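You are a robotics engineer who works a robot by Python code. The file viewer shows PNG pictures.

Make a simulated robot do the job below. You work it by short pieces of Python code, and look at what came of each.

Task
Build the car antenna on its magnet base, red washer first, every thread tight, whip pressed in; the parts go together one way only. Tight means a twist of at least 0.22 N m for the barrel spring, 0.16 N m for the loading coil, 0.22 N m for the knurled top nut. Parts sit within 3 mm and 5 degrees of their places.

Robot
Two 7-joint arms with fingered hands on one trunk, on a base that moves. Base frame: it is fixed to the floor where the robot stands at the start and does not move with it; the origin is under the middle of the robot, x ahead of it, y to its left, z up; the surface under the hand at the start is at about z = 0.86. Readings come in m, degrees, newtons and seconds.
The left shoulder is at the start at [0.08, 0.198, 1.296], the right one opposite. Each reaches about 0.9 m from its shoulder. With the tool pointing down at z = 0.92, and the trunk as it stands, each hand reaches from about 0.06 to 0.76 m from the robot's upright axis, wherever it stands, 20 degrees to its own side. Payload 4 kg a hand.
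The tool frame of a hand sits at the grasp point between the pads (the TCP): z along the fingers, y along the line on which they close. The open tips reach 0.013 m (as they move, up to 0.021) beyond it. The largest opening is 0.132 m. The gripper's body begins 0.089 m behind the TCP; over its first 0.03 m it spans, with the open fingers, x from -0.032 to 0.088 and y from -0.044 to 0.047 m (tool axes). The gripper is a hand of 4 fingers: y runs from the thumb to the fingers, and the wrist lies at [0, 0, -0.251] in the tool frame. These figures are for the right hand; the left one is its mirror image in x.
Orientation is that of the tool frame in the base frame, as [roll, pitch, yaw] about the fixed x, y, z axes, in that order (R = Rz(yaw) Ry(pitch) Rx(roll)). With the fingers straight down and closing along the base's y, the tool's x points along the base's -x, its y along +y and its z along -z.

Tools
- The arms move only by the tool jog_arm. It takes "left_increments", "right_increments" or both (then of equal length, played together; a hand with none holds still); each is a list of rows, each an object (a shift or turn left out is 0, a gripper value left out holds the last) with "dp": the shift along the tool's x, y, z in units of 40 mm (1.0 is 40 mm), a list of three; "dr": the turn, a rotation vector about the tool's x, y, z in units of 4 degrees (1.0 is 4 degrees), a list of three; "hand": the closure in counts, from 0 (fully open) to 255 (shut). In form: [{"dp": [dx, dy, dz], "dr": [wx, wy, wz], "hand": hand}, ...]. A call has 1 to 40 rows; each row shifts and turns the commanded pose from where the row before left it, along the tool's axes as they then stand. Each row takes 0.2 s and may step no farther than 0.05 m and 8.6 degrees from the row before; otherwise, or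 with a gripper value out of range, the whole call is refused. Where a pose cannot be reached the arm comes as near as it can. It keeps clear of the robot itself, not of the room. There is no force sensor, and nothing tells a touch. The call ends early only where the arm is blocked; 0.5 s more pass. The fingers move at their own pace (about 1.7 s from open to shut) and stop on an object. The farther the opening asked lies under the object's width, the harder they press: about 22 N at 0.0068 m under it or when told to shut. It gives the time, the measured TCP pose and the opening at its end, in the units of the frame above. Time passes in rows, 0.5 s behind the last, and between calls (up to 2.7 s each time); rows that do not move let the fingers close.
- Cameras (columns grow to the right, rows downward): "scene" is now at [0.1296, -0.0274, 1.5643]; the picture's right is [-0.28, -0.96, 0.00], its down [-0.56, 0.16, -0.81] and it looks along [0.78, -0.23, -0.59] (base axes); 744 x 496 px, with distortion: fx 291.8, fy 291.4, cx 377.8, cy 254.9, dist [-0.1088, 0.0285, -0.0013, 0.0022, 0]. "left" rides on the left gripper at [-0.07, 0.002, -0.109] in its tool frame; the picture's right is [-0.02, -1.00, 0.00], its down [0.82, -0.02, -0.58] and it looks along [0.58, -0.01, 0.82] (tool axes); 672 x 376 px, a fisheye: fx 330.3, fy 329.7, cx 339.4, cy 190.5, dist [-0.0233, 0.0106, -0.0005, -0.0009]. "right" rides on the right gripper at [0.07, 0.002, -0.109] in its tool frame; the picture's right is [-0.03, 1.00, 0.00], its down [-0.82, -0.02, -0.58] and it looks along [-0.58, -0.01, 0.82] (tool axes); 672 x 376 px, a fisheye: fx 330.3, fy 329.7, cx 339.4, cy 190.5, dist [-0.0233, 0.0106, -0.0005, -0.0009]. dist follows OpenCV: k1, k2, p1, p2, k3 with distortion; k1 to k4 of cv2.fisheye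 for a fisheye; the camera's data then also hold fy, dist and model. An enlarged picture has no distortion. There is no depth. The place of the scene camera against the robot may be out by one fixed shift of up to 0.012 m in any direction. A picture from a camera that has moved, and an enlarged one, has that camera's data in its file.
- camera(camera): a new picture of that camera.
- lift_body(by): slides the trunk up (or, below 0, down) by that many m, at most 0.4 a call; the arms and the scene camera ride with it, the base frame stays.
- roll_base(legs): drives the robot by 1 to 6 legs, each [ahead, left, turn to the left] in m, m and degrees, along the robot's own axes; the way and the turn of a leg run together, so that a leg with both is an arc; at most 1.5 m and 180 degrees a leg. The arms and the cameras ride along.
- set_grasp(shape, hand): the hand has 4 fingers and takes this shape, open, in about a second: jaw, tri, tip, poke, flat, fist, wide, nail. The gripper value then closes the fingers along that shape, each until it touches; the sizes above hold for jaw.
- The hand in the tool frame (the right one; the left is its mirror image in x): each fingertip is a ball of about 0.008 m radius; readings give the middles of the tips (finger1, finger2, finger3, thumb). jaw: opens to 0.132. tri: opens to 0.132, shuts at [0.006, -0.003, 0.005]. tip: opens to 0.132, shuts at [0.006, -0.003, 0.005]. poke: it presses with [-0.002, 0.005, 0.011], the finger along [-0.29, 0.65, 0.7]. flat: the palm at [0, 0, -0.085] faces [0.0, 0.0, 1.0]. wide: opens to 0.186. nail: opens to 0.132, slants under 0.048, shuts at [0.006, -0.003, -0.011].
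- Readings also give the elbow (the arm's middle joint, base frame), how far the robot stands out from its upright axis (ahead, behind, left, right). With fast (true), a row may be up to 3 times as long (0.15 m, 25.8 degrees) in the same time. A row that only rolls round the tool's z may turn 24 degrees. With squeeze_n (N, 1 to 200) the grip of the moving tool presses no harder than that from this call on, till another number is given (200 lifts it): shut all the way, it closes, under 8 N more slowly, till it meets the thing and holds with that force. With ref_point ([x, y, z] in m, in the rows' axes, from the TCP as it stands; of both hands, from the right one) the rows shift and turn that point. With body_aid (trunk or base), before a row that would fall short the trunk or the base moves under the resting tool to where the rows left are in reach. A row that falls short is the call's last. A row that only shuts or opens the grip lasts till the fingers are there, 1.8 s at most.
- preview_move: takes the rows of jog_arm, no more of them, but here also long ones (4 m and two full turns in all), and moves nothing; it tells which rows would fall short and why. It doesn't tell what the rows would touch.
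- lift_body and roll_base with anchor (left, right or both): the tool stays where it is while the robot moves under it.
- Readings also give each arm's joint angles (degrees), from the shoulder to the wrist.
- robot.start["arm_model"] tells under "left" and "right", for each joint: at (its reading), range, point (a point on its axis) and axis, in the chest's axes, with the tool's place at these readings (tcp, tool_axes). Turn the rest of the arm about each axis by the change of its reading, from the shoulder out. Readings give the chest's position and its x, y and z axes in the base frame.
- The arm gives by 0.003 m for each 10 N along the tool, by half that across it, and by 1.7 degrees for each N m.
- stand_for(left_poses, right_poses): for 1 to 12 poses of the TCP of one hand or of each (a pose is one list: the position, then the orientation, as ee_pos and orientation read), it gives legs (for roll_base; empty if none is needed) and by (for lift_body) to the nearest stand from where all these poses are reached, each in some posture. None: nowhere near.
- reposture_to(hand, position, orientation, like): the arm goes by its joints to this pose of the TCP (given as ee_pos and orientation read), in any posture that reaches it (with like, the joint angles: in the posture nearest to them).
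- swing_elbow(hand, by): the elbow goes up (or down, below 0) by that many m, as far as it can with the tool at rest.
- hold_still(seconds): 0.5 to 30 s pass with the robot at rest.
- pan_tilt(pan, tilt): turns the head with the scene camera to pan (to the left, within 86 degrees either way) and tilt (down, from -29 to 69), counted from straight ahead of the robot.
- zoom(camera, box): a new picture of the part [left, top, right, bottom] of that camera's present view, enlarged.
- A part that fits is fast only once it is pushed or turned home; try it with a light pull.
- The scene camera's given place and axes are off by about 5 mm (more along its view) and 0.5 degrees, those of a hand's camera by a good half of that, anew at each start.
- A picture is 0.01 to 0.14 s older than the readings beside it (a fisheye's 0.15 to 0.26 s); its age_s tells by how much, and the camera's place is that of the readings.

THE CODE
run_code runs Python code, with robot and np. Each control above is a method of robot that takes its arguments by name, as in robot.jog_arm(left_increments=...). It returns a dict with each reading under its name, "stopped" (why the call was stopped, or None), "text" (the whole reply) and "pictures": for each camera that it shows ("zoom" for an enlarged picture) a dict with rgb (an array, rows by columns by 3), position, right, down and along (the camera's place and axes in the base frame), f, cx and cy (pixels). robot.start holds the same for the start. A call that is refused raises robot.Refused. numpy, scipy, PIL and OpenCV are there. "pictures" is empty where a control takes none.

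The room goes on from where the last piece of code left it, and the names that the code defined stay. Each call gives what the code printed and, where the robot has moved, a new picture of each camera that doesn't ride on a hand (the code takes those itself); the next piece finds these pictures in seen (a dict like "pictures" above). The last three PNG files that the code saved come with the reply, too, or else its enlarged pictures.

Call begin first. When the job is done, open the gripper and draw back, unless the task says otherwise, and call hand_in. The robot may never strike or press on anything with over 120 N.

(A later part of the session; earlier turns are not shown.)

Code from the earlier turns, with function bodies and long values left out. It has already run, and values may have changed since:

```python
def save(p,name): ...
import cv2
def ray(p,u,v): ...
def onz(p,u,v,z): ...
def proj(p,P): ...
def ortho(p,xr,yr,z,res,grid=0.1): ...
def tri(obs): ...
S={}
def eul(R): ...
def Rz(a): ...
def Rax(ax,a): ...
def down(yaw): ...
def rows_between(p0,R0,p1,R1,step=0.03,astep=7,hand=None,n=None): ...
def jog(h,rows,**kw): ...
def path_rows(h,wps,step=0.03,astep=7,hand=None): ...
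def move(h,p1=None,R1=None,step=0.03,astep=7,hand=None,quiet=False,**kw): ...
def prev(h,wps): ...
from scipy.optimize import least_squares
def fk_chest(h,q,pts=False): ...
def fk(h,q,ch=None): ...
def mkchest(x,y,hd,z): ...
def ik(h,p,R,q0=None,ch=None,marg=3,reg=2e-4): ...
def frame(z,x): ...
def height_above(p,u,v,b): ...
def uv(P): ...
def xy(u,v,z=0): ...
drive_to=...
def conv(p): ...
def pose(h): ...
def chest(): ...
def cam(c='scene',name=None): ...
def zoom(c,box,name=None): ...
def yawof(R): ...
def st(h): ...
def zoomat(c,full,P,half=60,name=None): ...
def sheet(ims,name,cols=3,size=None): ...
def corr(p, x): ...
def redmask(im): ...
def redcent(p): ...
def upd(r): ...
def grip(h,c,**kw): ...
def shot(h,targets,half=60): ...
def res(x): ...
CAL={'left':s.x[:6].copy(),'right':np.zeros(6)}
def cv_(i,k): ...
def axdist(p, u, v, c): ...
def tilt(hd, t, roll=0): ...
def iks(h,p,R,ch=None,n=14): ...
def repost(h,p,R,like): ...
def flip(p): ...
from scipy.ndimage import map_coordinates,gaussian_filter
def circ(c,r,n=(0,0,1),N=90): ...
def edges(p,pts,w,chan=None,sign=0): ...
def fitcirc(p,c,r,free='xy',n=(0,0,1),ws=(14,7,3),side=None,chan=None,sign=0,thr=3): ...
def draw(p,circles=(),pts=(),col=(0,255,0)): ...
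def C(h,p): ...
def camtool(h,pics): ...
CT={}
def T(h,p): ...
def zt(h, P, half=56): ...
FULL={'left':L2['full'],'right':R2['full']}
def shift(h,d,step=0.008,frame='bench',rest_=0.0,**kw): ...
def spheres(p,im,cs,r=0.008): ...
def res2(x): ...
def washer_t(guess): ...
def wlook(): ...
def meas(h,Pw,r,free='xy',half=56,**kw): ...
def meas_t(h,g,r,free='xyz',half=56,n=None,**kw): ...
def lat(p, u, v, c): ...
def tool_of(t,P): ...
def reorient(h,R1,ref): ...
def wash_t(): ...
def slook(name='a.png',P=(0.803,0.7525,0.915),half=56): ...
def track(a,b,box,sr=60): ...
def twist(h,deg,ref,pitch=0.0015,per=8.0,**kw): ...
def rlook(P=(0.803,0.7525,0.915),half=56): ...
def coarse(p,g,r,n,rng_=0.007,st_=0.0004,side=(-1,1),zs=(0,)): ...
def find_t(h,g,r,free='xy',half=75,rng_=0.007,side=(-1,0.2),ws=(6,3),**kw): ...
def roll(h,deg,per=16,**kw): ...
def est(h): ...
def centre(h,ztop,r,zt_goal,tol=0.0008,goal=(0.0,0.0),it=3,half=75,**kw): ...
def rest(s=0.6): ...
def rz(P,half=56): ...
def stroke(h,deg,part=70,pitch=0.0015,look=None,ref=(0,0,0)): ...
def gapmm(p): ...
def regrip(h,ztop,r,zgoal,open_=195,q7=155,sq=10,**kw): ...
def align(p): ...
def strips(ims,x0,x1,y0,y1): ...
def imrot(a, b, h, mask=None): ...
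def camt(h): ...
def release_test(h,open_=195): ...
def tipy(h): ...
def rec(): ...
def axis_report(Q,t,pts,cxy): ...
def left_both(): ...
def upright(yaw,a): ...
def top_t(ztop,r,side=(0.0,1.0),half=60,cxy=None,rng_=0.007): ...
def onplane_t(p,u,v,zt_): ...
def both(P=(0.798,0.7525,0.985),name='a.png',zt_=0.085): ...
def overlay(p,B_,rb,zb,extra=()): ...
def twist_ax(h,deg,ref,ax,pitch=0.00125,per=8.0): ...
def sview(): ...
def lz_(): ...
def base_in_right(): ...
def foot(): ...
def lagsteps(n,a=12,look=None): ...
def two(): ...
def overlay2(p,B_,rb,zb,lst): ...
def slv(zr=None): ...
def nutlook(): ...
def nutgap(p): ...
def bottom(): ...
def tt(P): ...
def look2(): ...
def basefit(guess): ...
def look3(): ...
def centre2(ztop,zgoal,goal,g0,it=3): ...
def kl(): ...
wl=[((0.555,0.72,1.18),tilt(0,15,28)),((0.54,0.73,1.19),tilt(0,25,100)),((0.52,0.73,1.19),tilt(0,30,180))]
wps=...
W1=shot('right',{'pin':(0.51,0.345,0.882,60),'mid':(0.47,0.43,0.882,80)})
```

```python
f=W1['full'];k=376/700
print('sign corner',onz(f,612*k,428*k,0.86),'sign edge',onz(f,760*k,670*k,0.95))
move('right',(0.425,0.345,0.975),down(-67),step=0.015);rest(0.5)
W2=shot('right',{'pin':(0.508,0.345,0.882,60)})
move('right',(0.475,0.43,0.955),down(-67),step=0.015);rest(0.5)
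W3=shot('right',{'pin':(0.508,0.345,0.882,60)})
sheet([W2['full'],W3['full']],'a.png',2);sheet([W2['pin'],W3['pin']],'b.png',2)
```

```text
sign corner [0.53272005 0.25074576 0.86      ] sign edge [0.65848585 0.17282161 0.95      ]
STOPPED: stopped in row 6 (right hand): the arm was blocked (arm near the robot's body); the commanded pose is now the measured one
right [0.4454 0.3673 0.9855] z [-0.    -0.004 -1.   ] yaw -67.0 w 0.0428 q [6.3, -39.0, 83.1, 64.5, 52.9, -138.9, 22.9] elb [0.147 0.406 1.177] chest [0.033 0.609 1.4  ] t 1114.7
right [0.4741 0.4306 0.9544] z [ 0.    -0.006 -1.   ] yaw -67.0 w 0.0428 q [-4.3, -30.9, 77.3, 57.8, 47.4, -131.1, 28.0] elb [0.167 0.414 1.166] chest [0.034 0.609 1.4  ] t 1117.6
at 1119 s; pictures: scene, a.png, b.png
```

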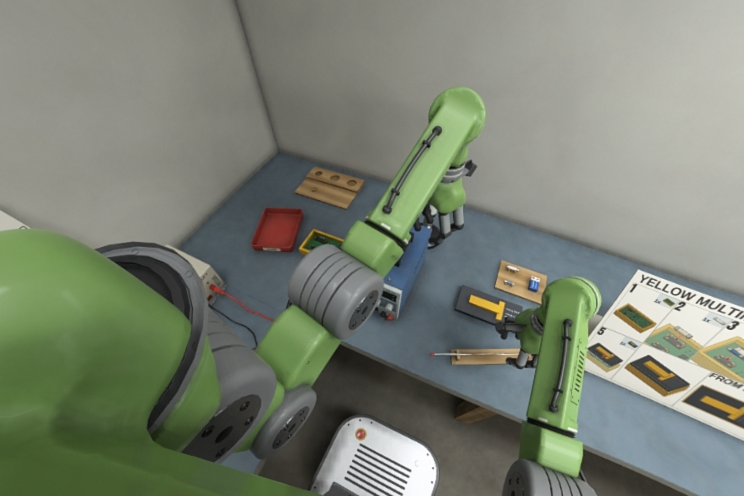

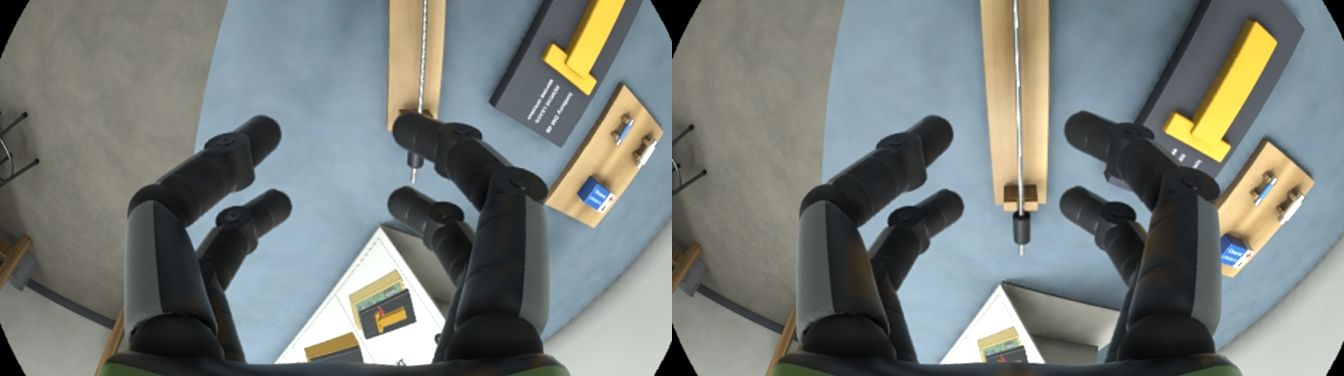

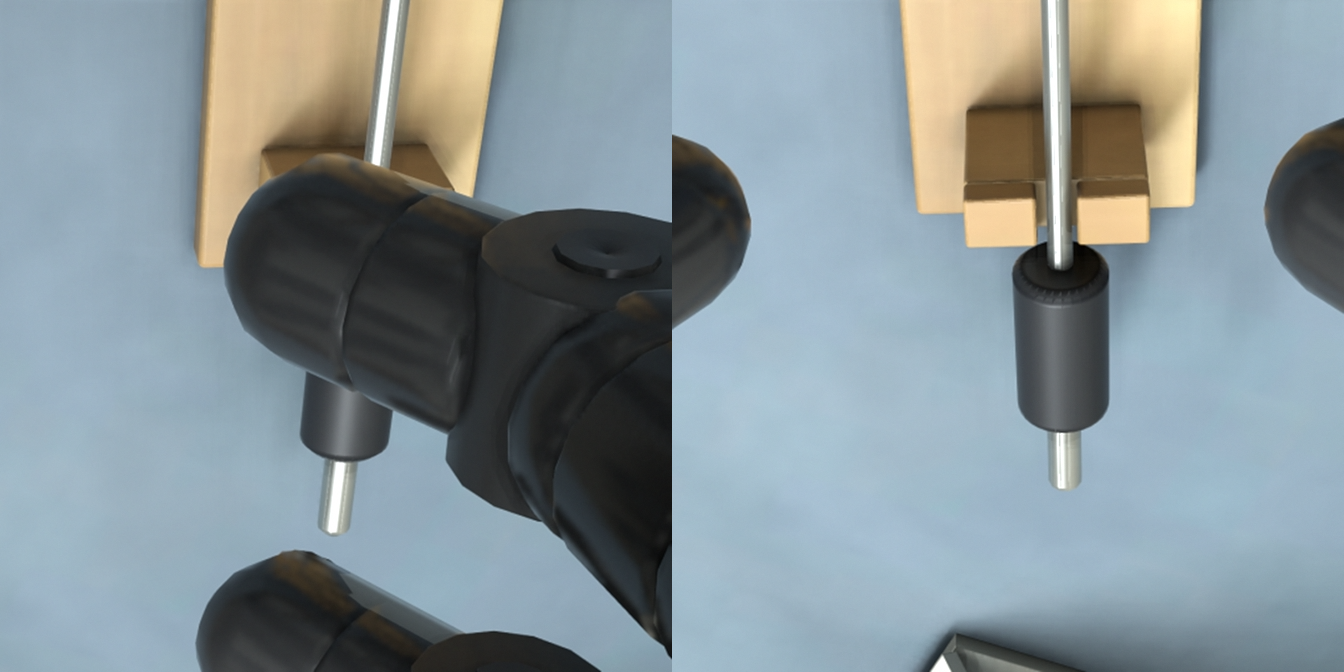

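```python
a,b,c_=W1['pin'],W2['pin'],W3['pin']
F={'pin':[(a,(365,514)),(b,(334,530)),(c_,(393,482))],
 'junc':[(a,(362,274)),(c_,(388,264))],
 'supL_near':[(a,(273,249)),(c_,(294,247))],'supR_near':[(a,(444,247)),(c_,(477,242))],
 'supL_far':[(a,(273,201)),(c_,(293,199))],
 'footL':[(a,(276,140)),(b,(262,150)),(c_,(295,110))],'footR':[(a,(439,137)),(b,(425,146)),(c_,(468,106))],
 'plateL':[(a,(229,252)),(b,(200,266)),(c_,(246,213))],'plateR':[(a,(489,247)),(c_,(522,206))]}
XW={}
for k,o in F.items():
    XW[k],e=tri(o);print(k,XW[k].round(4),e)
sc=cam('scene');z=zoomat('scene',sc,(0.47,0.45,0.88),70)
sheet([z],'a.png',1)
print(z['rgb'].shape)
```

```text
pin [0.5263 0.3189 0.8816] [0.0009, 0.0003, 0.0007]
junc [0.51   0.3563 0.8804] [0.0007, 0.0007]
supL_near [0.4964 0.3566 0.8833] [0.0008, 0.0008]
supR_near [0.5187 0.3655 0.8825] [0.0008, 0.0008]
supL_far [0.494  0.3625 0.8813] [0.0008, 0.0008]
footL [0.4936 0.3639 0.8633] [0.0008, 0.0003, 0.0006]
footR [0.5158 0.3727 0.8622] [0.0006, 0.0001, 0.0006]
plateL [0.4936 0.344  0.8627] [0.0009, 0.0003, 0.0006]
plateR [0.5305 0.3589 0.8612] [0.0007, 0.0007]
(500, 744, 3)
at 1119 s; pictures: a.png
```

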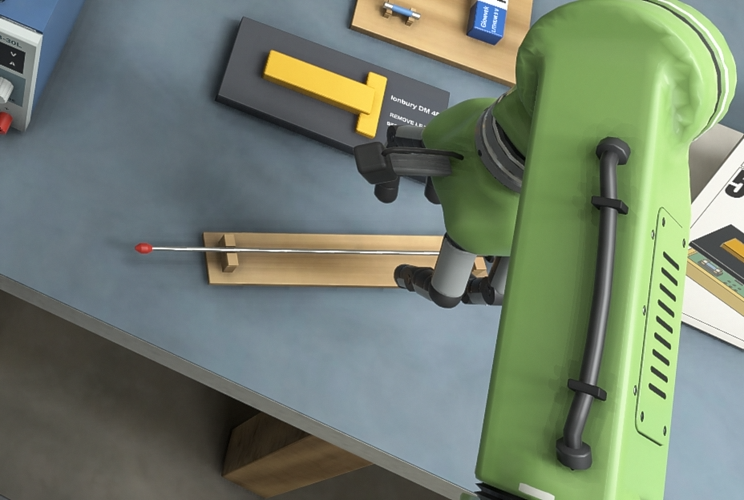

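```python
m=W1['mid'];A_=onz(m,373.5,2,0.8803);B_=onz(m,381,615,0.8803);print(A_,B_)
hw=np.degrees(np.arctan2(*(B_-A_)[[1,0]]));print('heading',hw)
ew=Rz(hw)@np.array([1.,0,0])
JN=np.array([0.510,0.3563,0.8803])
GW=JN-0.009*ew+[0,0,0.004]
RW=down(hw)
r=prev('right',[(GW+[0,0,0.028],RW),(GW,RW)])
grip('right',180)
move('right',GW+[0,0,0.028],RW,step=0.012);rest(0.8);st('right')
FULL['right']=camt('right')
print(CAL['right'],CT['right'])
z=zt('right',(-0.008,0,0.033),70);p=T('right',z)
sheet([draw(p,pts=list(np.array(S['right_fingertips']))+[(0,0,0.033),(-0.018,0,0.033),(0.018,0,0.033)])],'a.png',1)
```

```text
[0.46463134 0.45971314 0.8803    ] [0.50903795 0.35690154 0.8803    ]
heading -66.63941251308056
every row is in reach
right fingertips at the last pose, as now bent (base frame): [[0.658, -0.013, 0.878], [0.649, -0.048, 0.879], [0.592, -0.033, 0.879], [0.6, 0.002, 0.879]]
right [0.5088 0.3641 0.9124] z [-0.001  0.002 -1.   ] yaw -66.7 w 0.0381 q [5.8, -18.4, 65.2, 52.2, 42.6, -122.7, 12.4] elb [0.204 0.401 1.152] chest [0.034 0.609 1.4  ] t 1121.9
right [0.5088 0.3643 0.9127] z [ 0.001  0.002 -1.   ] yaw -66.7 w 0.0381 q [5.7, -18.5, 65.3, 52.3, 42.5, -122.7, 12.5] elb [0.204 0.401 1.152] chest [0.033 0.609 1.4  ] t 1122.7
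[0. 0. 0. 0. 0. 0.] (array([ 0.07 ,  0.002, -0.109]), array([[-2.56433187e-02, -8.15949518e-01, -5.77554158e-01],
       [ 9.99671040e-01, -2.12084020e-02, -1.44227127e-02],
       [-4.80795263e-04, -5.77734012e-01,  8.16224957e-01]]))
at 1123 s; pictures: scene, a.png
```

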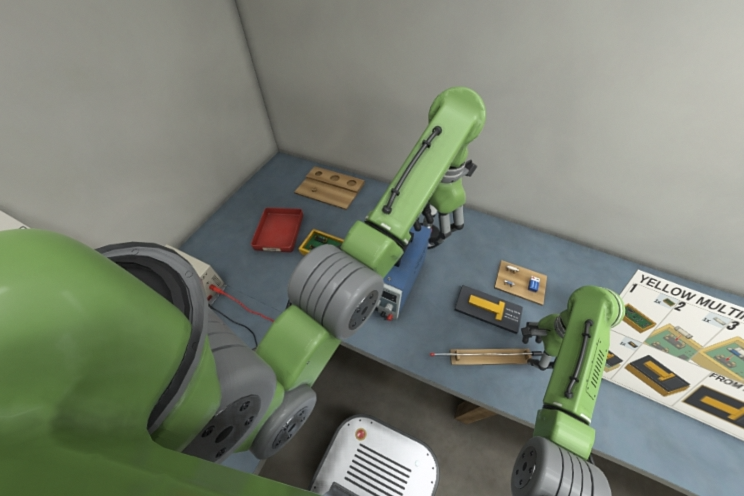

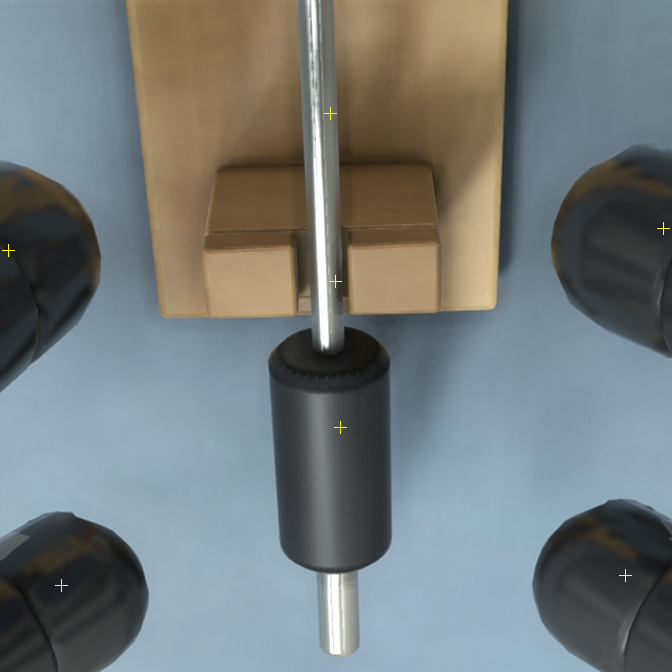

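```python
for zz in (0.028,0.030,0.032,0.034):
    a_=onz(p,207,315,zz);b_=onz(p,440,311,zz);print(zz,'support w',np.linalg.norm(a_-b_).round(5),((a_+b_)/2).round(4))
for zz in (0.048,0.050,0.052):
    a_=onz(p,162,317,zz);b_=onz(p,497,308,zz);print(zz,'plate w',np.linalg.norm(a_-b_).round(5),((a_+b_)/2).round(4))
zz=0.0325
for n,px in dict(rod0=(316.5,2),rod1=(326,280),junc=(328,346),slL=(271,400),slR=(391,400),pin=(339,645),pinL=(318,610),pinR=(358,610),rodL=(305,100),rodR=(336,100)).items():
    print(n,(onz(p,*px,zz)*1e3).round(2))
print(est('right'))
zb=dict(z);
X,e=tri([(W1['pin'],(362,274)),(W3['pin'],(388,264)),(z,(328,346))]);print(X,e)
X,e=tri([(W1['pin'],(365,514)),(W2['pin'],(334,530)),(W3['pin'],(393,482)),(z,(339,645))]);print(X,e)
```

```text
0.028 support w 0.0238 [-0.0012 -0.0012  0.028 ]
0.03 support w 0.02414 [-0.0022 -0.0013  0.03  ]
0.032 support w 0.02449 [-0.0032 -0.0013  0.032 ]
0.034 support w 0.02484 [-0.0043 -0.0014  0.034 ]
0.048 plate w 0.03921 [-0.0115 -0.001   0.048 ]
0.05 plate w 0.03971 [-0.0125 -0.0011  0.05  ]
0.052 plate w 0.04021 [-0.0136 -0.0011  0.052 ]
rod0 [28.81 -0.98 32.5 ]
rod1 [ 0.33 -0.96 32.5 ]
junc [-7.44 -0.98 32.5 ]
slL [-13.98  -7.42  32.5 ]
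slR [-14.32   5.72  32.5 ]
pin [-49.13  -0.85  32.5 ]
pinL [-43.55  -3.25  32.5 ]
pinR [-43.68   1.58  32.5 ]
rodL [19.52 -2.41 32.5 ]
rodR [19.44  0.59 32.5 ]
[0.50877527 0.36428667 0.9127    ]
[0.509703   0.35678728 0.88108677] [0.0006, 0.0008, 0.0002]
[0.52614734 0.31910998 0.88180033] [0.0009, 0.0003, 0.0008, 0.0004]
at 1123 s; pictures: none, as the robot has not moved
```

```python
shift('right',[0.002,-0.0006,0.0275],frame='tool',step=0.005,rest_=0.8);st('right');print(est('right'))
z=zt('right',(-0.01,0,0.005),85);p=T('right',z)
sheet([draw(p,pts=list(np.array(S['right_fingertips']))+[(0,0,0.005),(-0.018,0,0.005),(0.018,0,0.005)])],'a.png',1)
```

```text
right [0.5072 0.3645 0.8849] z [ 0.001  0.002 -1.   ] yaw -66.7 w 0.0381 q [5.7, -17.5, 61.1, 52.0, 39.5, -117.3, 9.5] elb [0.199 0.4   1.146] chest [0.033 0.609 1.4  ] t 1125.1
[0.50723069 0.36452832 0.88511441]
at 1125 s; pictures: scene, a.png
```

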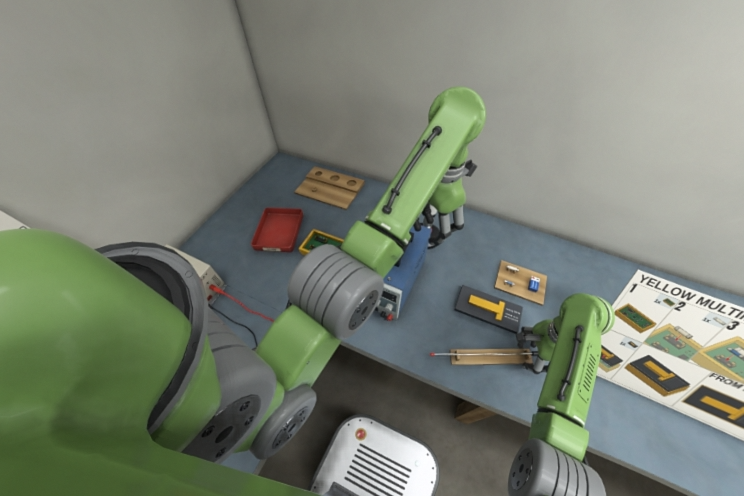

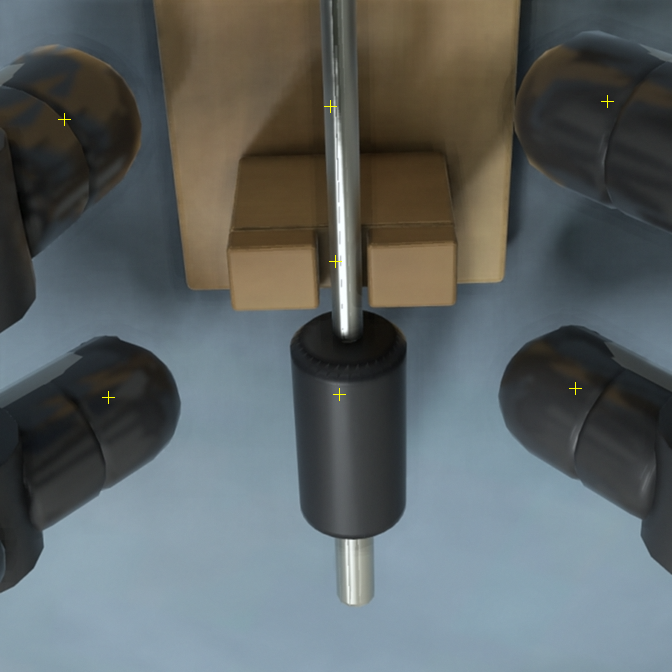

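```python
for zz in (0.000,0.002,0.004):
    a_=onz(p,231.5,310,zz);b_=onz(p,456.5,304,zz);print(zz,'support w',np.linalg.norm(a_-b_).round(5),((a_+b_)/2).round(4))
X,e=tri([(W1['pin'],(362,274)),(W3['pin'],(388,264)),(zb,(328,346)),(z,(348,333))]);print(X,e)
shift('right',[0.0,0.0011,0.0003],frame='tool',rest_=0.7);st('right')
ims=[]
for c_ in (222,):
    grip('right',c_,squeeze_n=15);rest(0.6);print(S['right_width'],(np.array(S['right_fingertips'])*1e3).round(1).tolist())
    z=zt('right',(-0.01,0,0.005),85);p=T('right',z);ims.append(draw(p,pts=list(np.array(S['right_fingertips']))))
sheet(ims,'a.png',2)
```

```text
0.0 support w 0.02375 [-0.0026  0.0009  0.    ]
0.002 support w 0.02418 [-0.004   0.0008  0.002 ]
0.004 support w 0.02462 [-0.0053  0.0008  0.004 ]
[0.51002148 0.35685102 0.88102076] [0.0009, 0.0005, 0.0005, 0.001]
right [0.5066 0.366  0.8837] z [ 0.001  0.002 -1.   ] yaw -66.7 w 0.0381 q [5.6, -17.4, 60.9, 51.9, 39.4, -117.2, 9.5] elb [0.2   0.403 1.144] chest [0.033 0.609 1.4  ] t 1126.2
0.0169 [[17.5, 16.4, 4.9], [-18.0, 17.4, 6.4], [-17.5, -16.7, 6.4], [17.4, -16.1, 4.2]]
at 1128 s; pictures: scene, a.png
```

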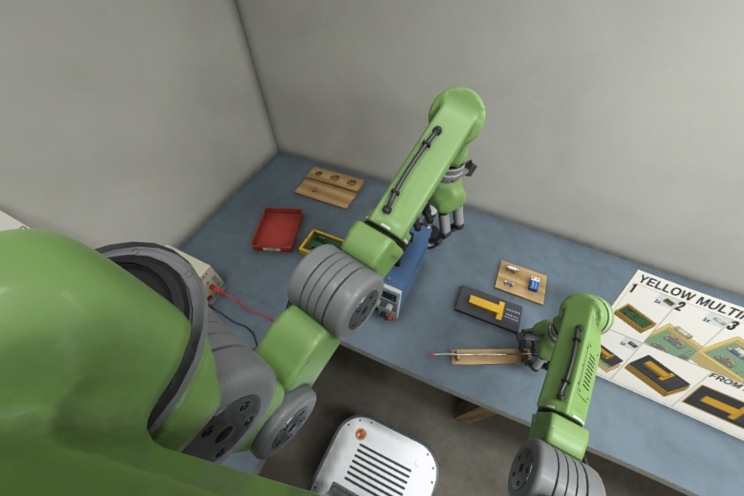

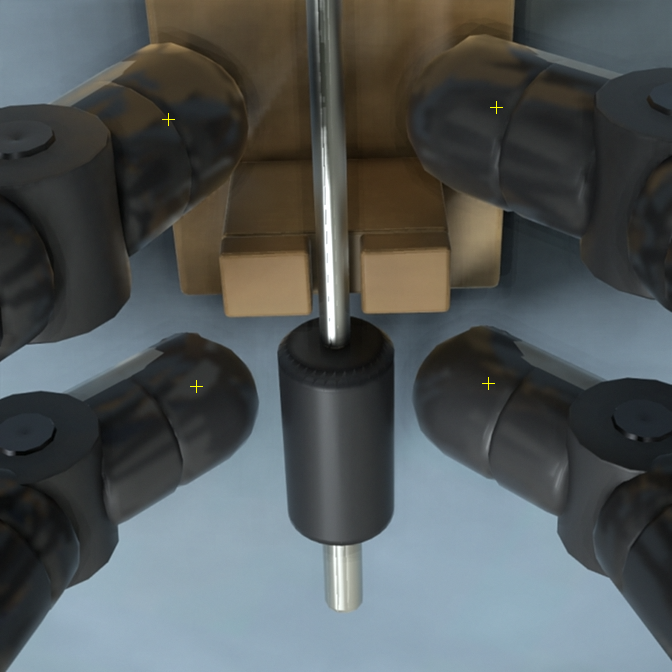

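```python
shift('right',[-0.0015,0.0,-0.0012],frame='tool',rest_=0.7);st('right')
z=zt('right',(-0.01,0,0.005),85);p=T('right',z);ims=[draw(p,pts=list(np.array(S['right_fingertips'])))]
grip('right',255,squeeze_n=15);rest(0.8);print(S['right_width'],(np.array(S['right_fingertips'])*1e3).round(1).tolist())
z=zt('right',(-0.01,0,0.005),85);p=T('right',z);ims.append(draw(p,pts=list(np.array(S['right_fingertips']))))
st('right')
sheet(ims,'a.png',2)
```

```text
right [0.5078 0.3641 0.8856] z [ 0.001  0.002 -1.   ] yaw -66.7 w 0.0168 q [5.8, -17.3, 61.0, 51.8, 39.5, -117.4, 9.4] elb [0.201 0.4   1.145] chest [0.033 0.609 1.4  ] t 1129.3
0.0 [[18.4, 4.0, 3.0], [-17.3, 4.3, 2.6], [-17.7, -6.1, 4.2], [17.9, -3.0, 3.6]]
right [0.5078 0.3641 0.8856] z [ 0.001  0.002 -1.   ] yaw -66.7 w 0.0 q [5.8, -17.3, 61.0, 51.8, 39.5, -117.4, 9.4] elb [0.201 0.4   1.145] chest [0.033 0.609 1.4  ] t 1131.3
at 1131 s; pictures: scene, a.png
```

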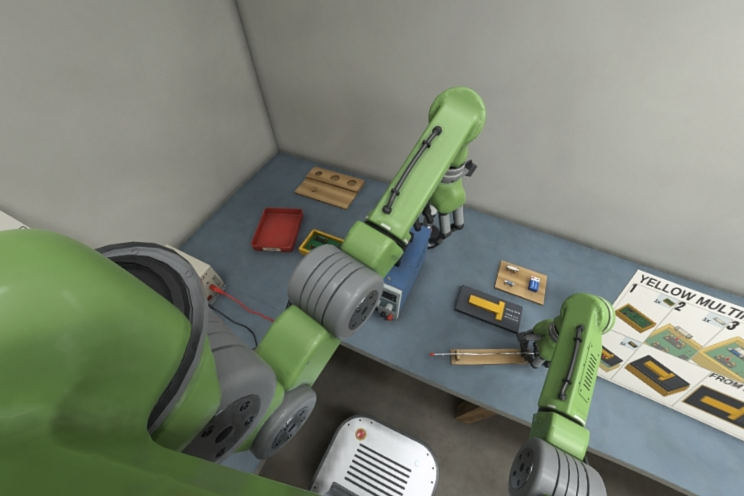

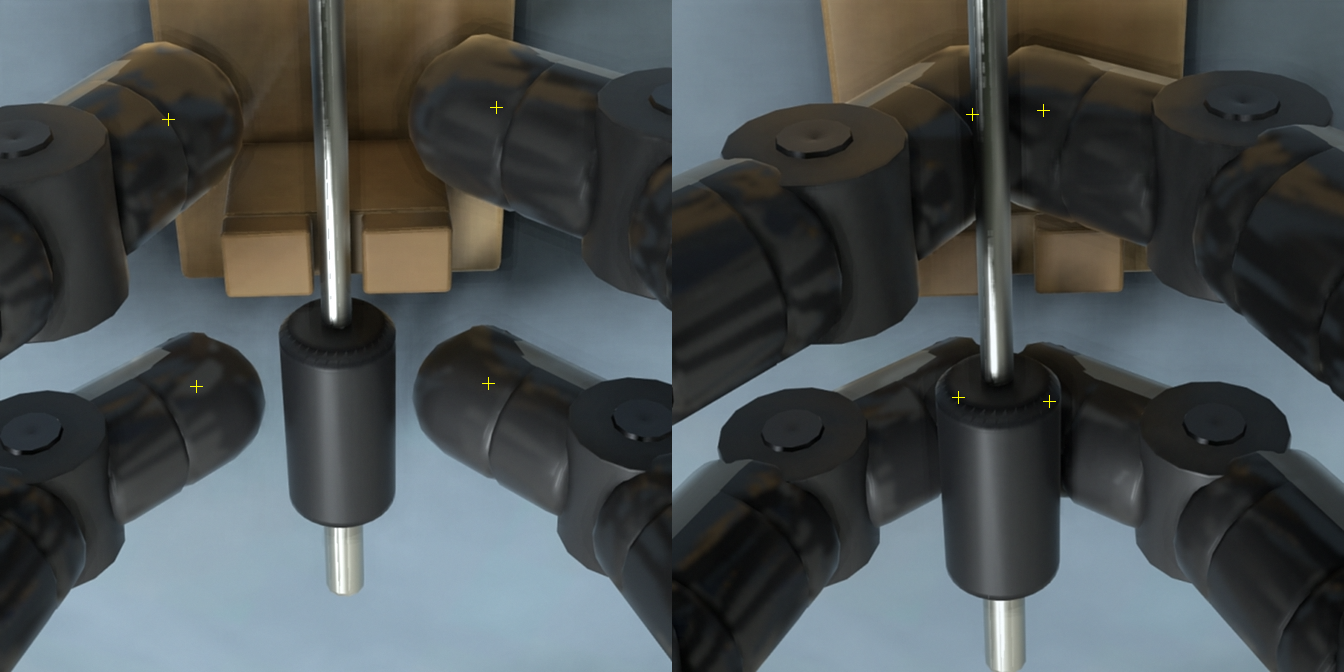

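```python
def wl(half=85):
    z=zt('right',(-0.01,0,0.005),half);p=T('right',z);return draw(p,pts=list(np.array(S['right_fingertips']))),p,z
shift('right',[0,0,0.004],frame='tool',step=0.002,rest_=0.6);st('right')
ims=[wl()[0]]
for c_ in (240,220):
    grip('right',c_);rest(0.7);print(S['right_width'],(np.array(S['right_fingertips'])*1e3).round(1).tolist())
    ims.append(wl()[0])
sheet(ims,'a.png',3,480)
```

```text
right [0.5077 0.3651 0.8821] z [ 0.001  0.002 -1.   ] yaw -66.7 w 0.0 q [5.7, -17.0, 60.5, 51.7, 39.1, -116.7, 9.1] elb [0.2   0.397 1.144] chest [0.033 0.609 1.4  ] t 1132.5
0.0065 [[17.8, 11.4, 5.4], [-18.4, 12.3, 5.0], [-17.6, -12.2, 5.6], [18.3, -10.9, 5.6]]
0.0174 [[18.2, 17.6, 5.0], [-17.7, 16.5, 5.2], [-17.9, -16.9, 5.0], [18.3, -16.8, 5.6]]
at 1136 s; pictures: scene, a.png
```

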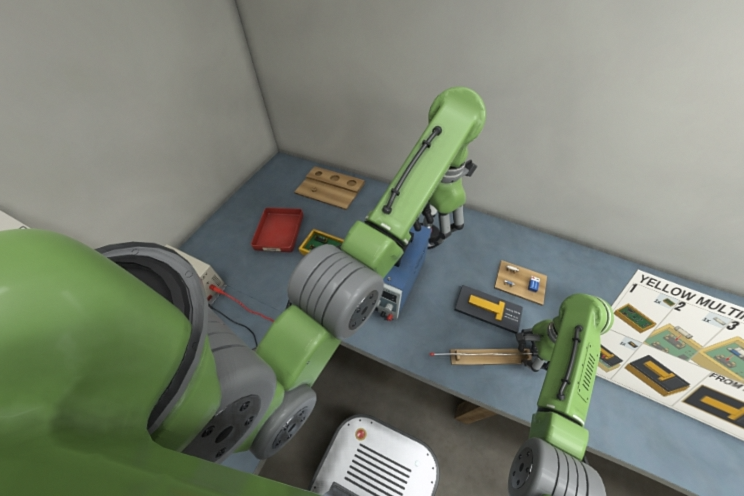

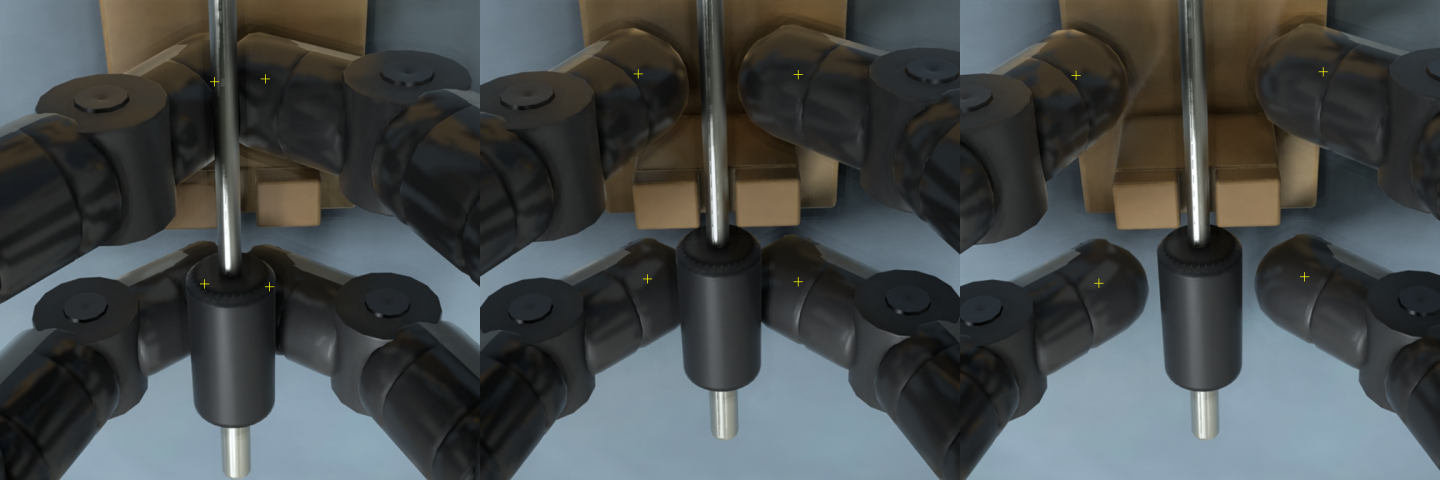

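```python
Pgrasp=est('right').copy()
shift('right',[0,0,0.055],step=0.008,rest_=0.6)
CP=[]
for c_ in (215,120,0):
    grip('right',c_);rest(0.9)
    tips=np.array(S['right_fingertips']);print(c_,S['right_width'],(tips*1e3).round(1).tolist())
    for k in range(4):
        z=zt('right',tips[k],56);CP.append((c_,k,tips.copy(),z))
sheet([draw(T('right',z),pts=[t[k]]) for c_,k,t,z in CP],'a.png',4,360)
```

```text
215 0.0196 [[18.1, 18.2, 5.4], [-18.0, 18.1, 4.7], [-18.1, -18.1, 5.1], [18.2, -17.7, 5.1]]
120 0.0691 [[18.1, 43.5, 6.5], [-17.9, 41.7, 4.6], [-17.9, -41.6, 5.4], [17.8, -42.1, 5.5]]
0 0.1311 [[18.1, 73.2, 5.3], [-18.0, 74.0, 5.0], [-17.6, -74.0, 5.6], [19.1, -73.8, 4.9]]
at 1143 s; pictures: scene, a.png
```

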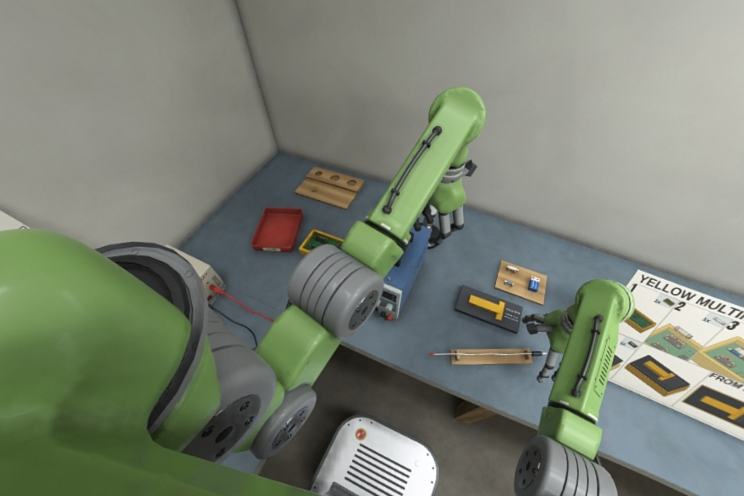

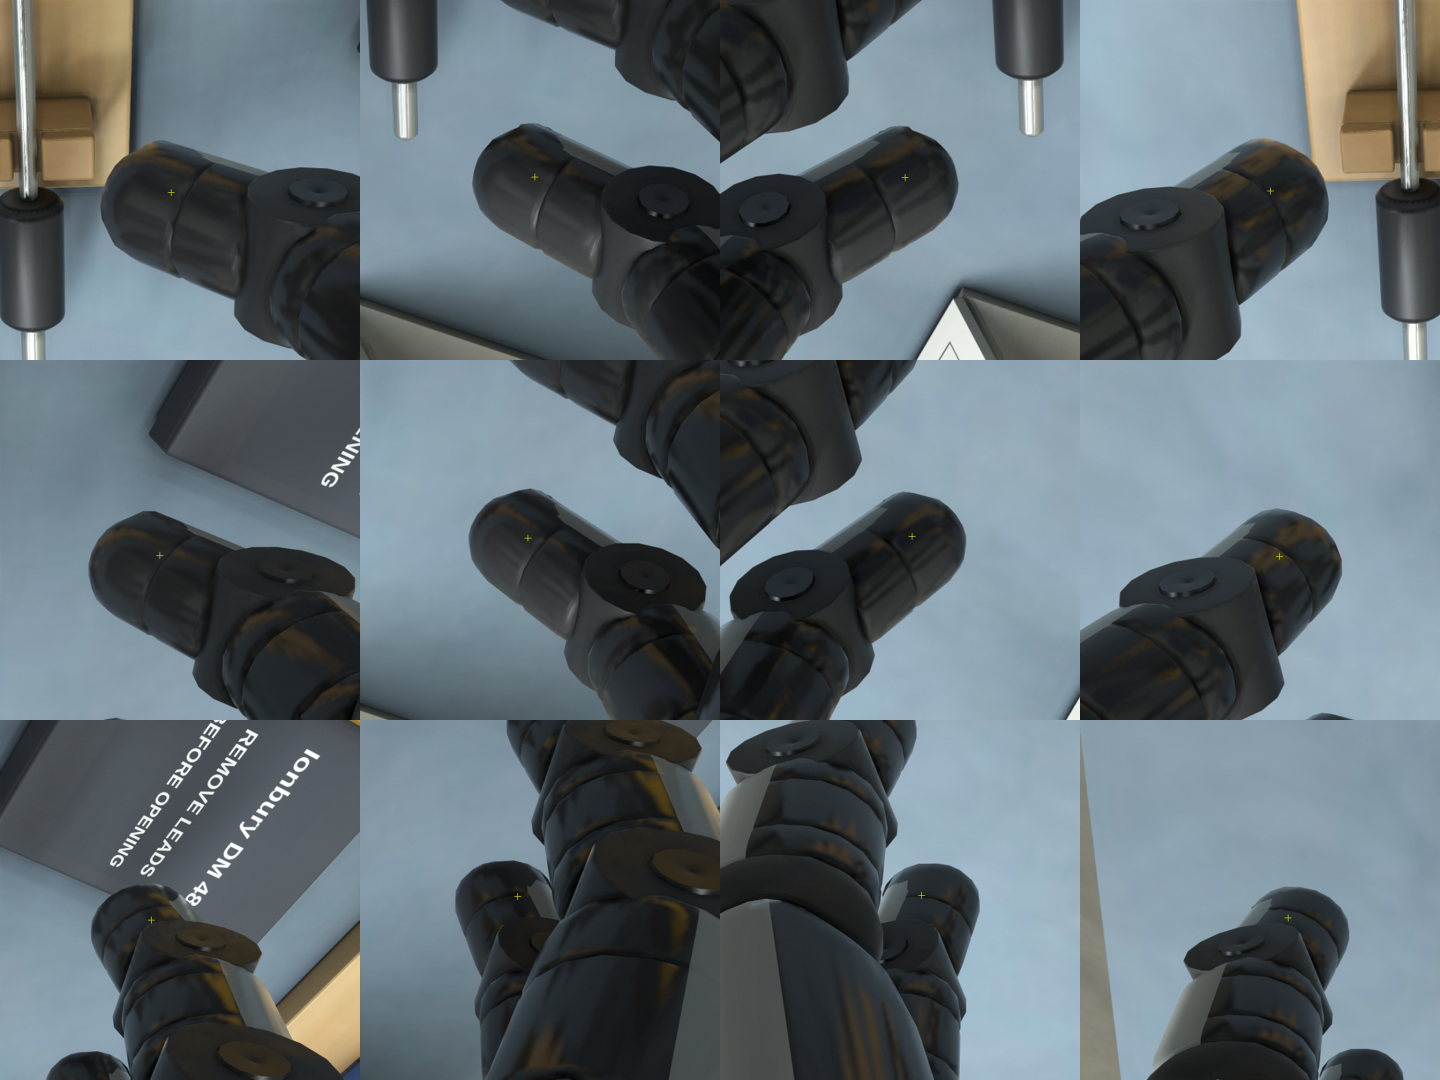

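```python
def sil(p,c,r,ang):
    o=p['position'];d=c-o;D=np.linalg.norm(d);d=d/D
    e1=np.array([0,-np.sign(c[1]),0.]);e1-=d*(e1@d);e1/=np.linalg.norm(e1)
    e2=np.array([1.,0,0]);e2=e2-d*(e2@d)-e1*(e2@e1);e2/=np.linalg.norm(e2)
    rr=r*np.sqrt(1-(r/D)**2);cc=c-d*r*r/D
    return cc+rr*(np.cos(ang)[:,None]*e1+np.sin(ang)[:,None]*e2)
half_={215:0.018,120:0.0425,0:0.0738}
ang=np.radians(np.arange(0,360,5.))
def tipc(c_,k): return np.array([[1,1,0],[-1,1,0],[-1,-1,0],[1,-1,0]][k])*np.array([0.018,half_[c_],0])+[0,0,0.0052]
def Tx(z,x):
    q=dict(z);q['position']=CT['right'][0].copy()
    return q
```

```text
at 1143 s; pictures: none, as the robot has not moved
```

```python
CAL['right']=np.zeros(6);x=np.zeros(7);x[6]=0.008
base_p=[T('right',z) for c_,k,t,z in CP]
for w_ in (28,12,6):
    data=[]
    for (c_,k,t,z),p0 in zip(CP,base_p):
        p=corr(p0,x[:6]);pts=sil(p,tipc(c_,k),x[6],ang);E,nn,g=edges(p,pts,w_,chan=lambda im:im.mean(2),sign=1)
        a_=(np.degrees(ang)+180)%360-180
        lo,hi=(-75,75) if c_ else (-5,90)
        ok=(a_>=lo)&(a_<=hi)&(g>6)
        data.append((p0,tipc(c_,k),E,nn,ok))
    def f(y):
        r=[]
        for p0,c,E,nn,ok in data:
            p=corr(p0,y[:6]);r.append(np.sum((proj(p,sil(p,c,y[6],ang))-E)*nn,1)[ok])
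        return np.r_[np.concatenate(r)/3,y[:3]/0.003,y[3:6]/np.radians(0.3),(y[6]-0.008)/0.001]
    so=least_squares(f,x,loss='soft_l1',x_scale=1e-3);x=so.x
    print((x[:3]*1e3).round(2),np.degrees(x[3:6]).round(2),x[6],np.median(np.abs(so.fun))*3,len(so.fun))
ims=[]
for p0,c,E,nn,ok in data:
    p=corr(p0,x[:6]);im=p['rgb'].copy()
    for (u,v),o_ in zip(proj(p,sil(p,c,x[6],ang)),ok): cv2.circle(im,(int(u),int(v)),2,(0,255,0) if o_ else (255,0,0),-1)
    ims.append(im)
sheet(ims,'a.png',4,360)
print('camera at',corr(base_p[0],x[:6])['position'])
```

```text
[ 0.86  1.49 -3.61] [ 1.07 -0.18 -0.03] 0.00787061864976078 2.9650795195031514 330
[ 0.76  2.11 -4.15] [ 1.28 -0.14  0.01] 0.007913252858575618 2.585139928170665 332
[ 0.76  2.15 -4.21] [ 1.28 -0.13 -0.01] 0.007892129325331062 2.610857202193526 327
camera at [ 0.07065421  0.00277229 -0.1136781 ]
at 1143 s; pictures: a.png
```

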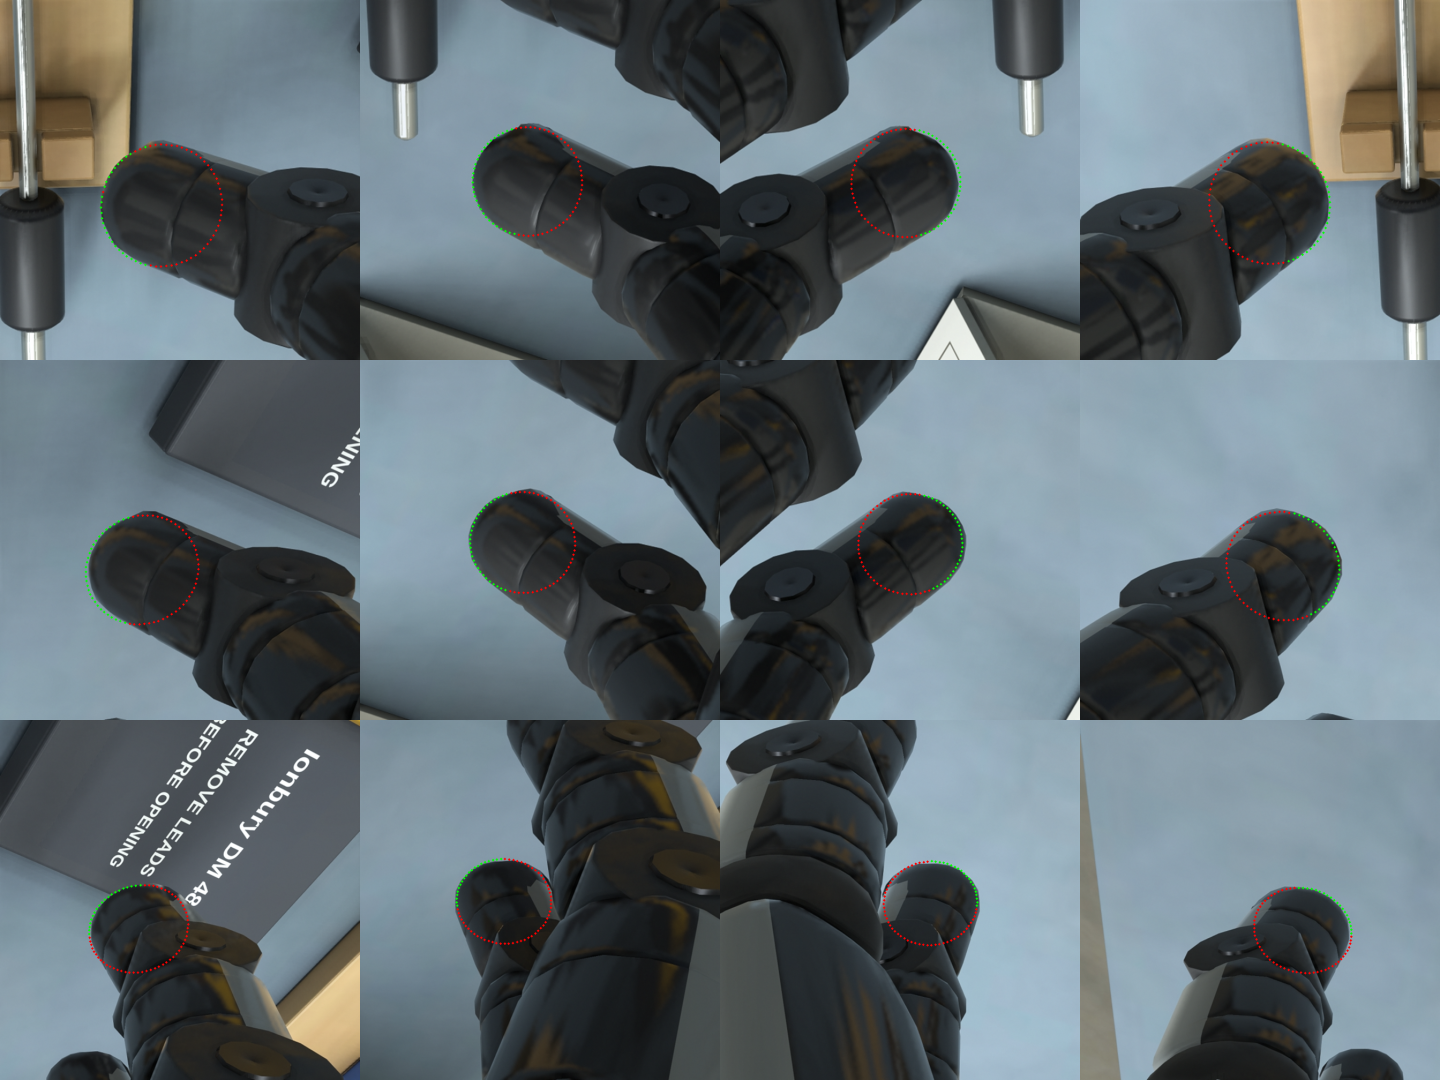

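```python
xa=x.copy()
def f2(y):
    r=f(y);r[-4:-1]*=4;return r
so=least_squares(f2,x,loss='soft_l1',x_scale=1e-3);xb=so.x
print((xb[:3]*1e3).round(2),np.degrees(xb[3:6]).round(2),xb[6],np.median(np.abs(so.fun))*3,so.cost)
def f3(y):
    yy=np.r_[y[:3],np.radians(0.3),y[3:]];return f(yy)
so=least_squares(f3,np.r_[x[:3],x[4:]],loss='soft_l1',x_scale=1e-3);xc=np.r_[so.x[:3],np.radians(0.3),so.x[3:]]
print((xc[:3]*1e3).round(2),np.degrees(xc[3:6]).round(2),xc[6],np.median(np.abs(so.fun))*3,so.cost)
z215=CP[0][3]
for nm,xx in (('a',xa),('c',xc)):
    CAL['right']=xx[:6].copy()
    Cc_=lambda q:C('right',q)
    print(nm,'junc',tri([(Cc_(W1['pin']),(362,274)),(Cc_(W3['pin']),(388,264)),(Cc_(zb),(328,346))]))
    print(nm,'pin',tri([(Cc_(W1['pin']),(365,514)),(Cc_(W2['pin']),(334,530)),(Cc_(W3['pin']),(393,482)),(Cc_(zb),(339,645))]))
    print(nm,'plateL',tri([(Cc_(W1['pin']),(229,252)),(Cc_(W2['pin']),(200,266)),(Cc_(W3['pin']),(246,213)),(Cc_(zb),(162,317))]))
    print(nm,'supL',tri([(Cc_(W1['pin']),(273,249)),(Cc_(W3['pin']),(294,247)),(Cc_(zb),(207,315))]))
    p=T('right',zb)
    for zz in (0.024,0.026):
        a_=onz(p,207,315,zz);b_=onz(p,440,311,zz);print(zz,'support w',np.linalg.norm(a_-b_).round(5),((a_+b_)/2).round(4))
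```

```text
[ 0.56  1.43 -4.13] [ 0.99 -0.06  0.01] 0.007909996205069636 2.450131155904245 147.1808576758718
[ 0.69 -0.24 -4.  ] [ 0.3  -0.11  0.02] 0.007952380687748343 2.5505145322953258 152.8587143170443
a junc (array([0.50863567, 0.36024591, 0.88109651]), [0.0011, 0.0008, 0.001])
a pin (array([0.52430057, 0.32421256, 0.88360893]), [0.0009, 0.0003, 0.001, 0.0011])
a plateL (array([0.49171711, 0.34909375, 0.86473898]), [0.0011, 0.0004, 0.0009, 0.0015])
a supL (array([0.4949797 , 0.36037487, 0.88395117]), [0.0012, 0.0009, 0.001])
0.024 support w 0.02365 [ 0.003  -0.0007  0.024 ]
0.026 support w 0.02399 [ 0.002  -0.0008  0.026 ]
c junc (array([0.50882228, 0.35977178, 0.88297924]), [0.0007, 0.0008, 0.0001])
c pin (array([0.52503985, 0.32246995, 0.8841412 ]), [0.0009, 0.0003, 0.0008, 0.0002])
c plateL (array([0.49235846, 0.34754824, 0.86541934]), [0.0008, 0.0003, 0.0008, 0.0004])
c supL (array([0.49525578, 0.35996285, 0.88574646]), [0.0008, 0.0009, 0.0002])
0.024 support w 0.02358 [ 0.0027 -0.0007  0.024 ]
0.026 support w 0.02393 [ 0.0017 -0.0008  0.026 ]
at 1143 s; pictures: none, as the robot has not moved
```

```python
CAL['right']=xc[:6].copy()
grip('right',200);rest(0.5)
JN=np.array([0.5088,0.3598,0.884])
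GW=JN-0.008*ew+[0,0,0.0049]
shift('right',GW+[0,0,0.015]-est('right'),step=0.008,rest_=0.7)
shift('right',GW-est('right'),step=0.004,rest_=0.8);st('right');print(est('right'),GW)
im,p,z=wl(70)
sheet([im],'a.png',1)
```

```text
right [0.5056 0.366  0.8872] z [ 0.001  0.002 -1.   ] yaw -66.7 w 0.0284 q [5.6, -18.3, 62.2, 52.5, 40.3, -118.7, 10.4] elb [0.196 0.4   1.144] chest [0.034 0.609 1.398] t 1150.2
[0.50552028 0.36629679 0.88821112] [0.50562787 0.36714422 0.8889    ]
at 1150 s; pictures: scene, a.png
```

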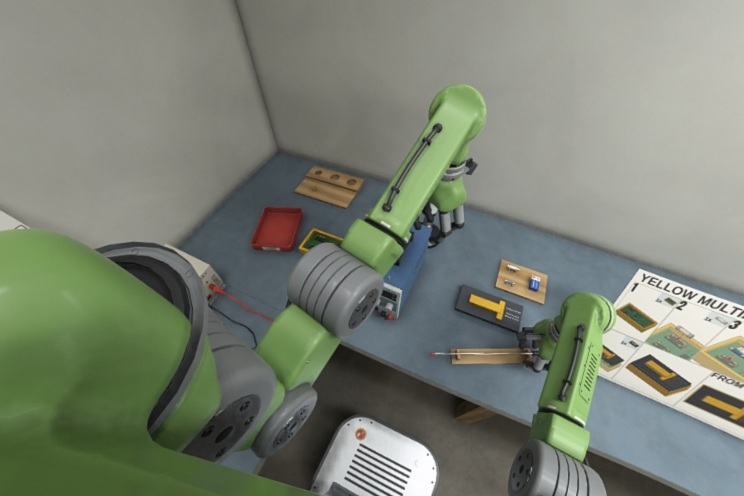

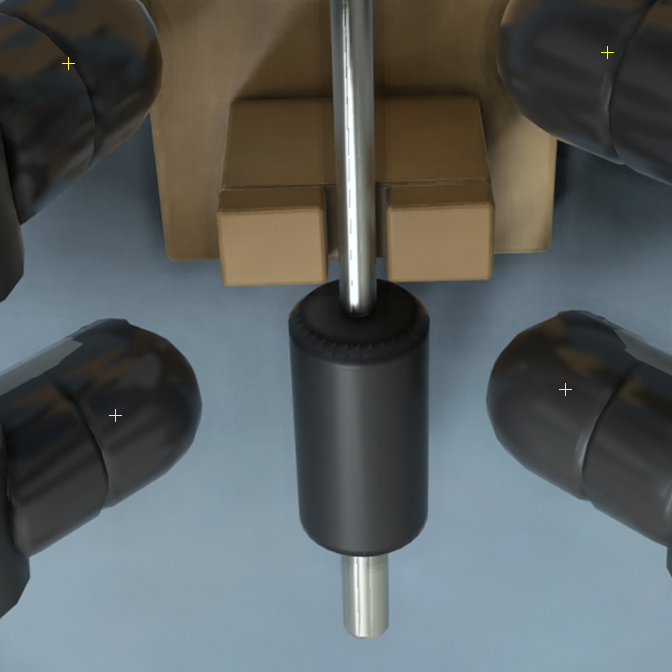

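```python
def cyl_edges(p,A,d,r,ss):
    d=np.array(d,float)/np.linalg.norm(d);out=[]
    for sg in (-1,1):
        P=np.array(A)+np.array(ss)[:,None]*d
        v=P-p['position'];v=v-np.outer(v@d,d);D=np.linalg.norm(v,axis=1)[:,None];v=v/D
        n=np.cross(d,v)*sg
        out.append(P+r*(n*np.sqrt(1-(r/D)**2)-v*r/D))
    return out
def line_edges(p,pts,w,sign=0):
    im=gaussian_filter(p['rgb'].astype(float),(1,1,0));uv_=proj(p,pts);t=uv_[-1]-uv_[0];t/=np.linalg.norm(t);nn=np.array([t[1],-t[0]])
    ss=np.arange(-w,w+0.01,0.2);XY=uv_[:,None]+ss[None,:,None]*nn
    I=np.stack([map_coordinates(im[...,k],[XY[...,1],XY[...,0]],order=1,mode='nearest') for k in range(3)],-1)
    g=np.linalg.norm(I[:,6:]-I[:,:-6],axis=2);j=g.argmax(1)
    return uv_+ss[j+3][:,None]*nn,nn,g.max(1)
def fit_sleeve(p,y,z_,r,xs,free='yz',ws=(20,8,4)):
    v=np.array([y,z_,r]);idx=['yzr'.index(k) for k in free]
    for w in ws:
        Es=[line_edges(p,P,w) for P in cyl_edges(p,(0,v[0],v[1]),(1,0,0),v[2],xs)]
        def f_(u):
            vv=v.copy();vv[idx]=u
            return np.concatenate([((proj(p,P)-E)@nn)[g>8] for P,(E,nn,g) in zip(cyl_edges(p,(0,vv[0],vv[1]),(1,0,0),vv[2],xs),Es)])
        so=least_squares(f_,v[idx],loss='cauchy',f_scale=0.7,x_scale=1e-3);v[idx]=so.x
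    return v,np.median(np.abs(so.fun)).round(2),len(so.fun)
pb=T('right',zb)
v,e_,n_=fit_sleeve(pb,-0.0005,0.0287,0.0065,np.linspace(-0.024,-0.010,25),'yr');print(v*1e3,e_,n_);RS=v[2]
v,e_,n_=fit_sleeve(p,0.0015,0.004,RS,np.linspace(-0.029,-0.014,25),'yz');print(v*1e3,e_,n_)
for zz in (0.000,0.002,0.004):
    a_=onz(p,222.5,285,zz);b_=onz(p,493,279,zz);print(zz,'support w',np.linalg.norm(a_-b_).round(5),((a_+b_)/2).round(4))
print('junction',onz(p,359,306,v[1]),'pin',onz(p,367,626,v[1]),'rod',onz(p,351.5,2,v[1]))
```

```text
[-0.44657599 28.7         6.46067928] 0.19 50
[1.85936683 3.76029685 6.46067928] 0.18 50
0.0 support w 0.02367 [-0.0011  0.0019  0.    ]
0.002 support w 0.0241 [-0.0024  0.0019  0.002 ]
0.004 support w 0.02452 [-0.0037  0.0019  0.004 ]
junction [-0.00614301  0.00197543  0.0037603 ] pin [-0.04748774  0.00195695  0.0037603 ] rod [0.02338755 0.00199667 0.0037603 ]
at 1150 s; pictures: none, as the robot has not moved
```

```python
shift('right',[0.0015,0.0019,-0.0012],frame='tool',rest_=0.8);st('right')
def wm(y=0,z_=0.005,xs=(-0.030,-0.016),half=70):
    z=zt('right',(-0.016,0,0.005),half);p=T('right',z)
    v,e_,n_=fit_sleeve(p,y,z_,RS,np.linspace(*xs,25),'yz');print('sleeve y,z',(v[:2]*1e3).round(2),e_,n_)
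    im=draw(p,pts=list(np.array(S['right_fingertips'])))
    for P in cyl_edges(p,(0,v[0],v[1]),(1,0,0),RS,np.linspace(*xs,12)):
        for u_,v_ in proj(p,P): cv2.circle(im,(int(round(u_)),int(round(v_))),1,(0,255,0),-1)
    return v,im,p
v,im,p=wm()
sheet([im],'a.png',1)
```

```text
right [0.506  0.3675 0.8881] z [ 0.001  0.002 -1.   ] yaw -66.7 w 0.0284 q [5.3, -18.1, 62.4, 52.3, 40.4, -118.9, 10.8] elb [0.198 0.4   1.142] chest [0.034 0.609 1.398] t 1151.5
sleeve y,z [0.07 5.  ] 0.0 50
at 1152 s; pictures: scene, a.png
```

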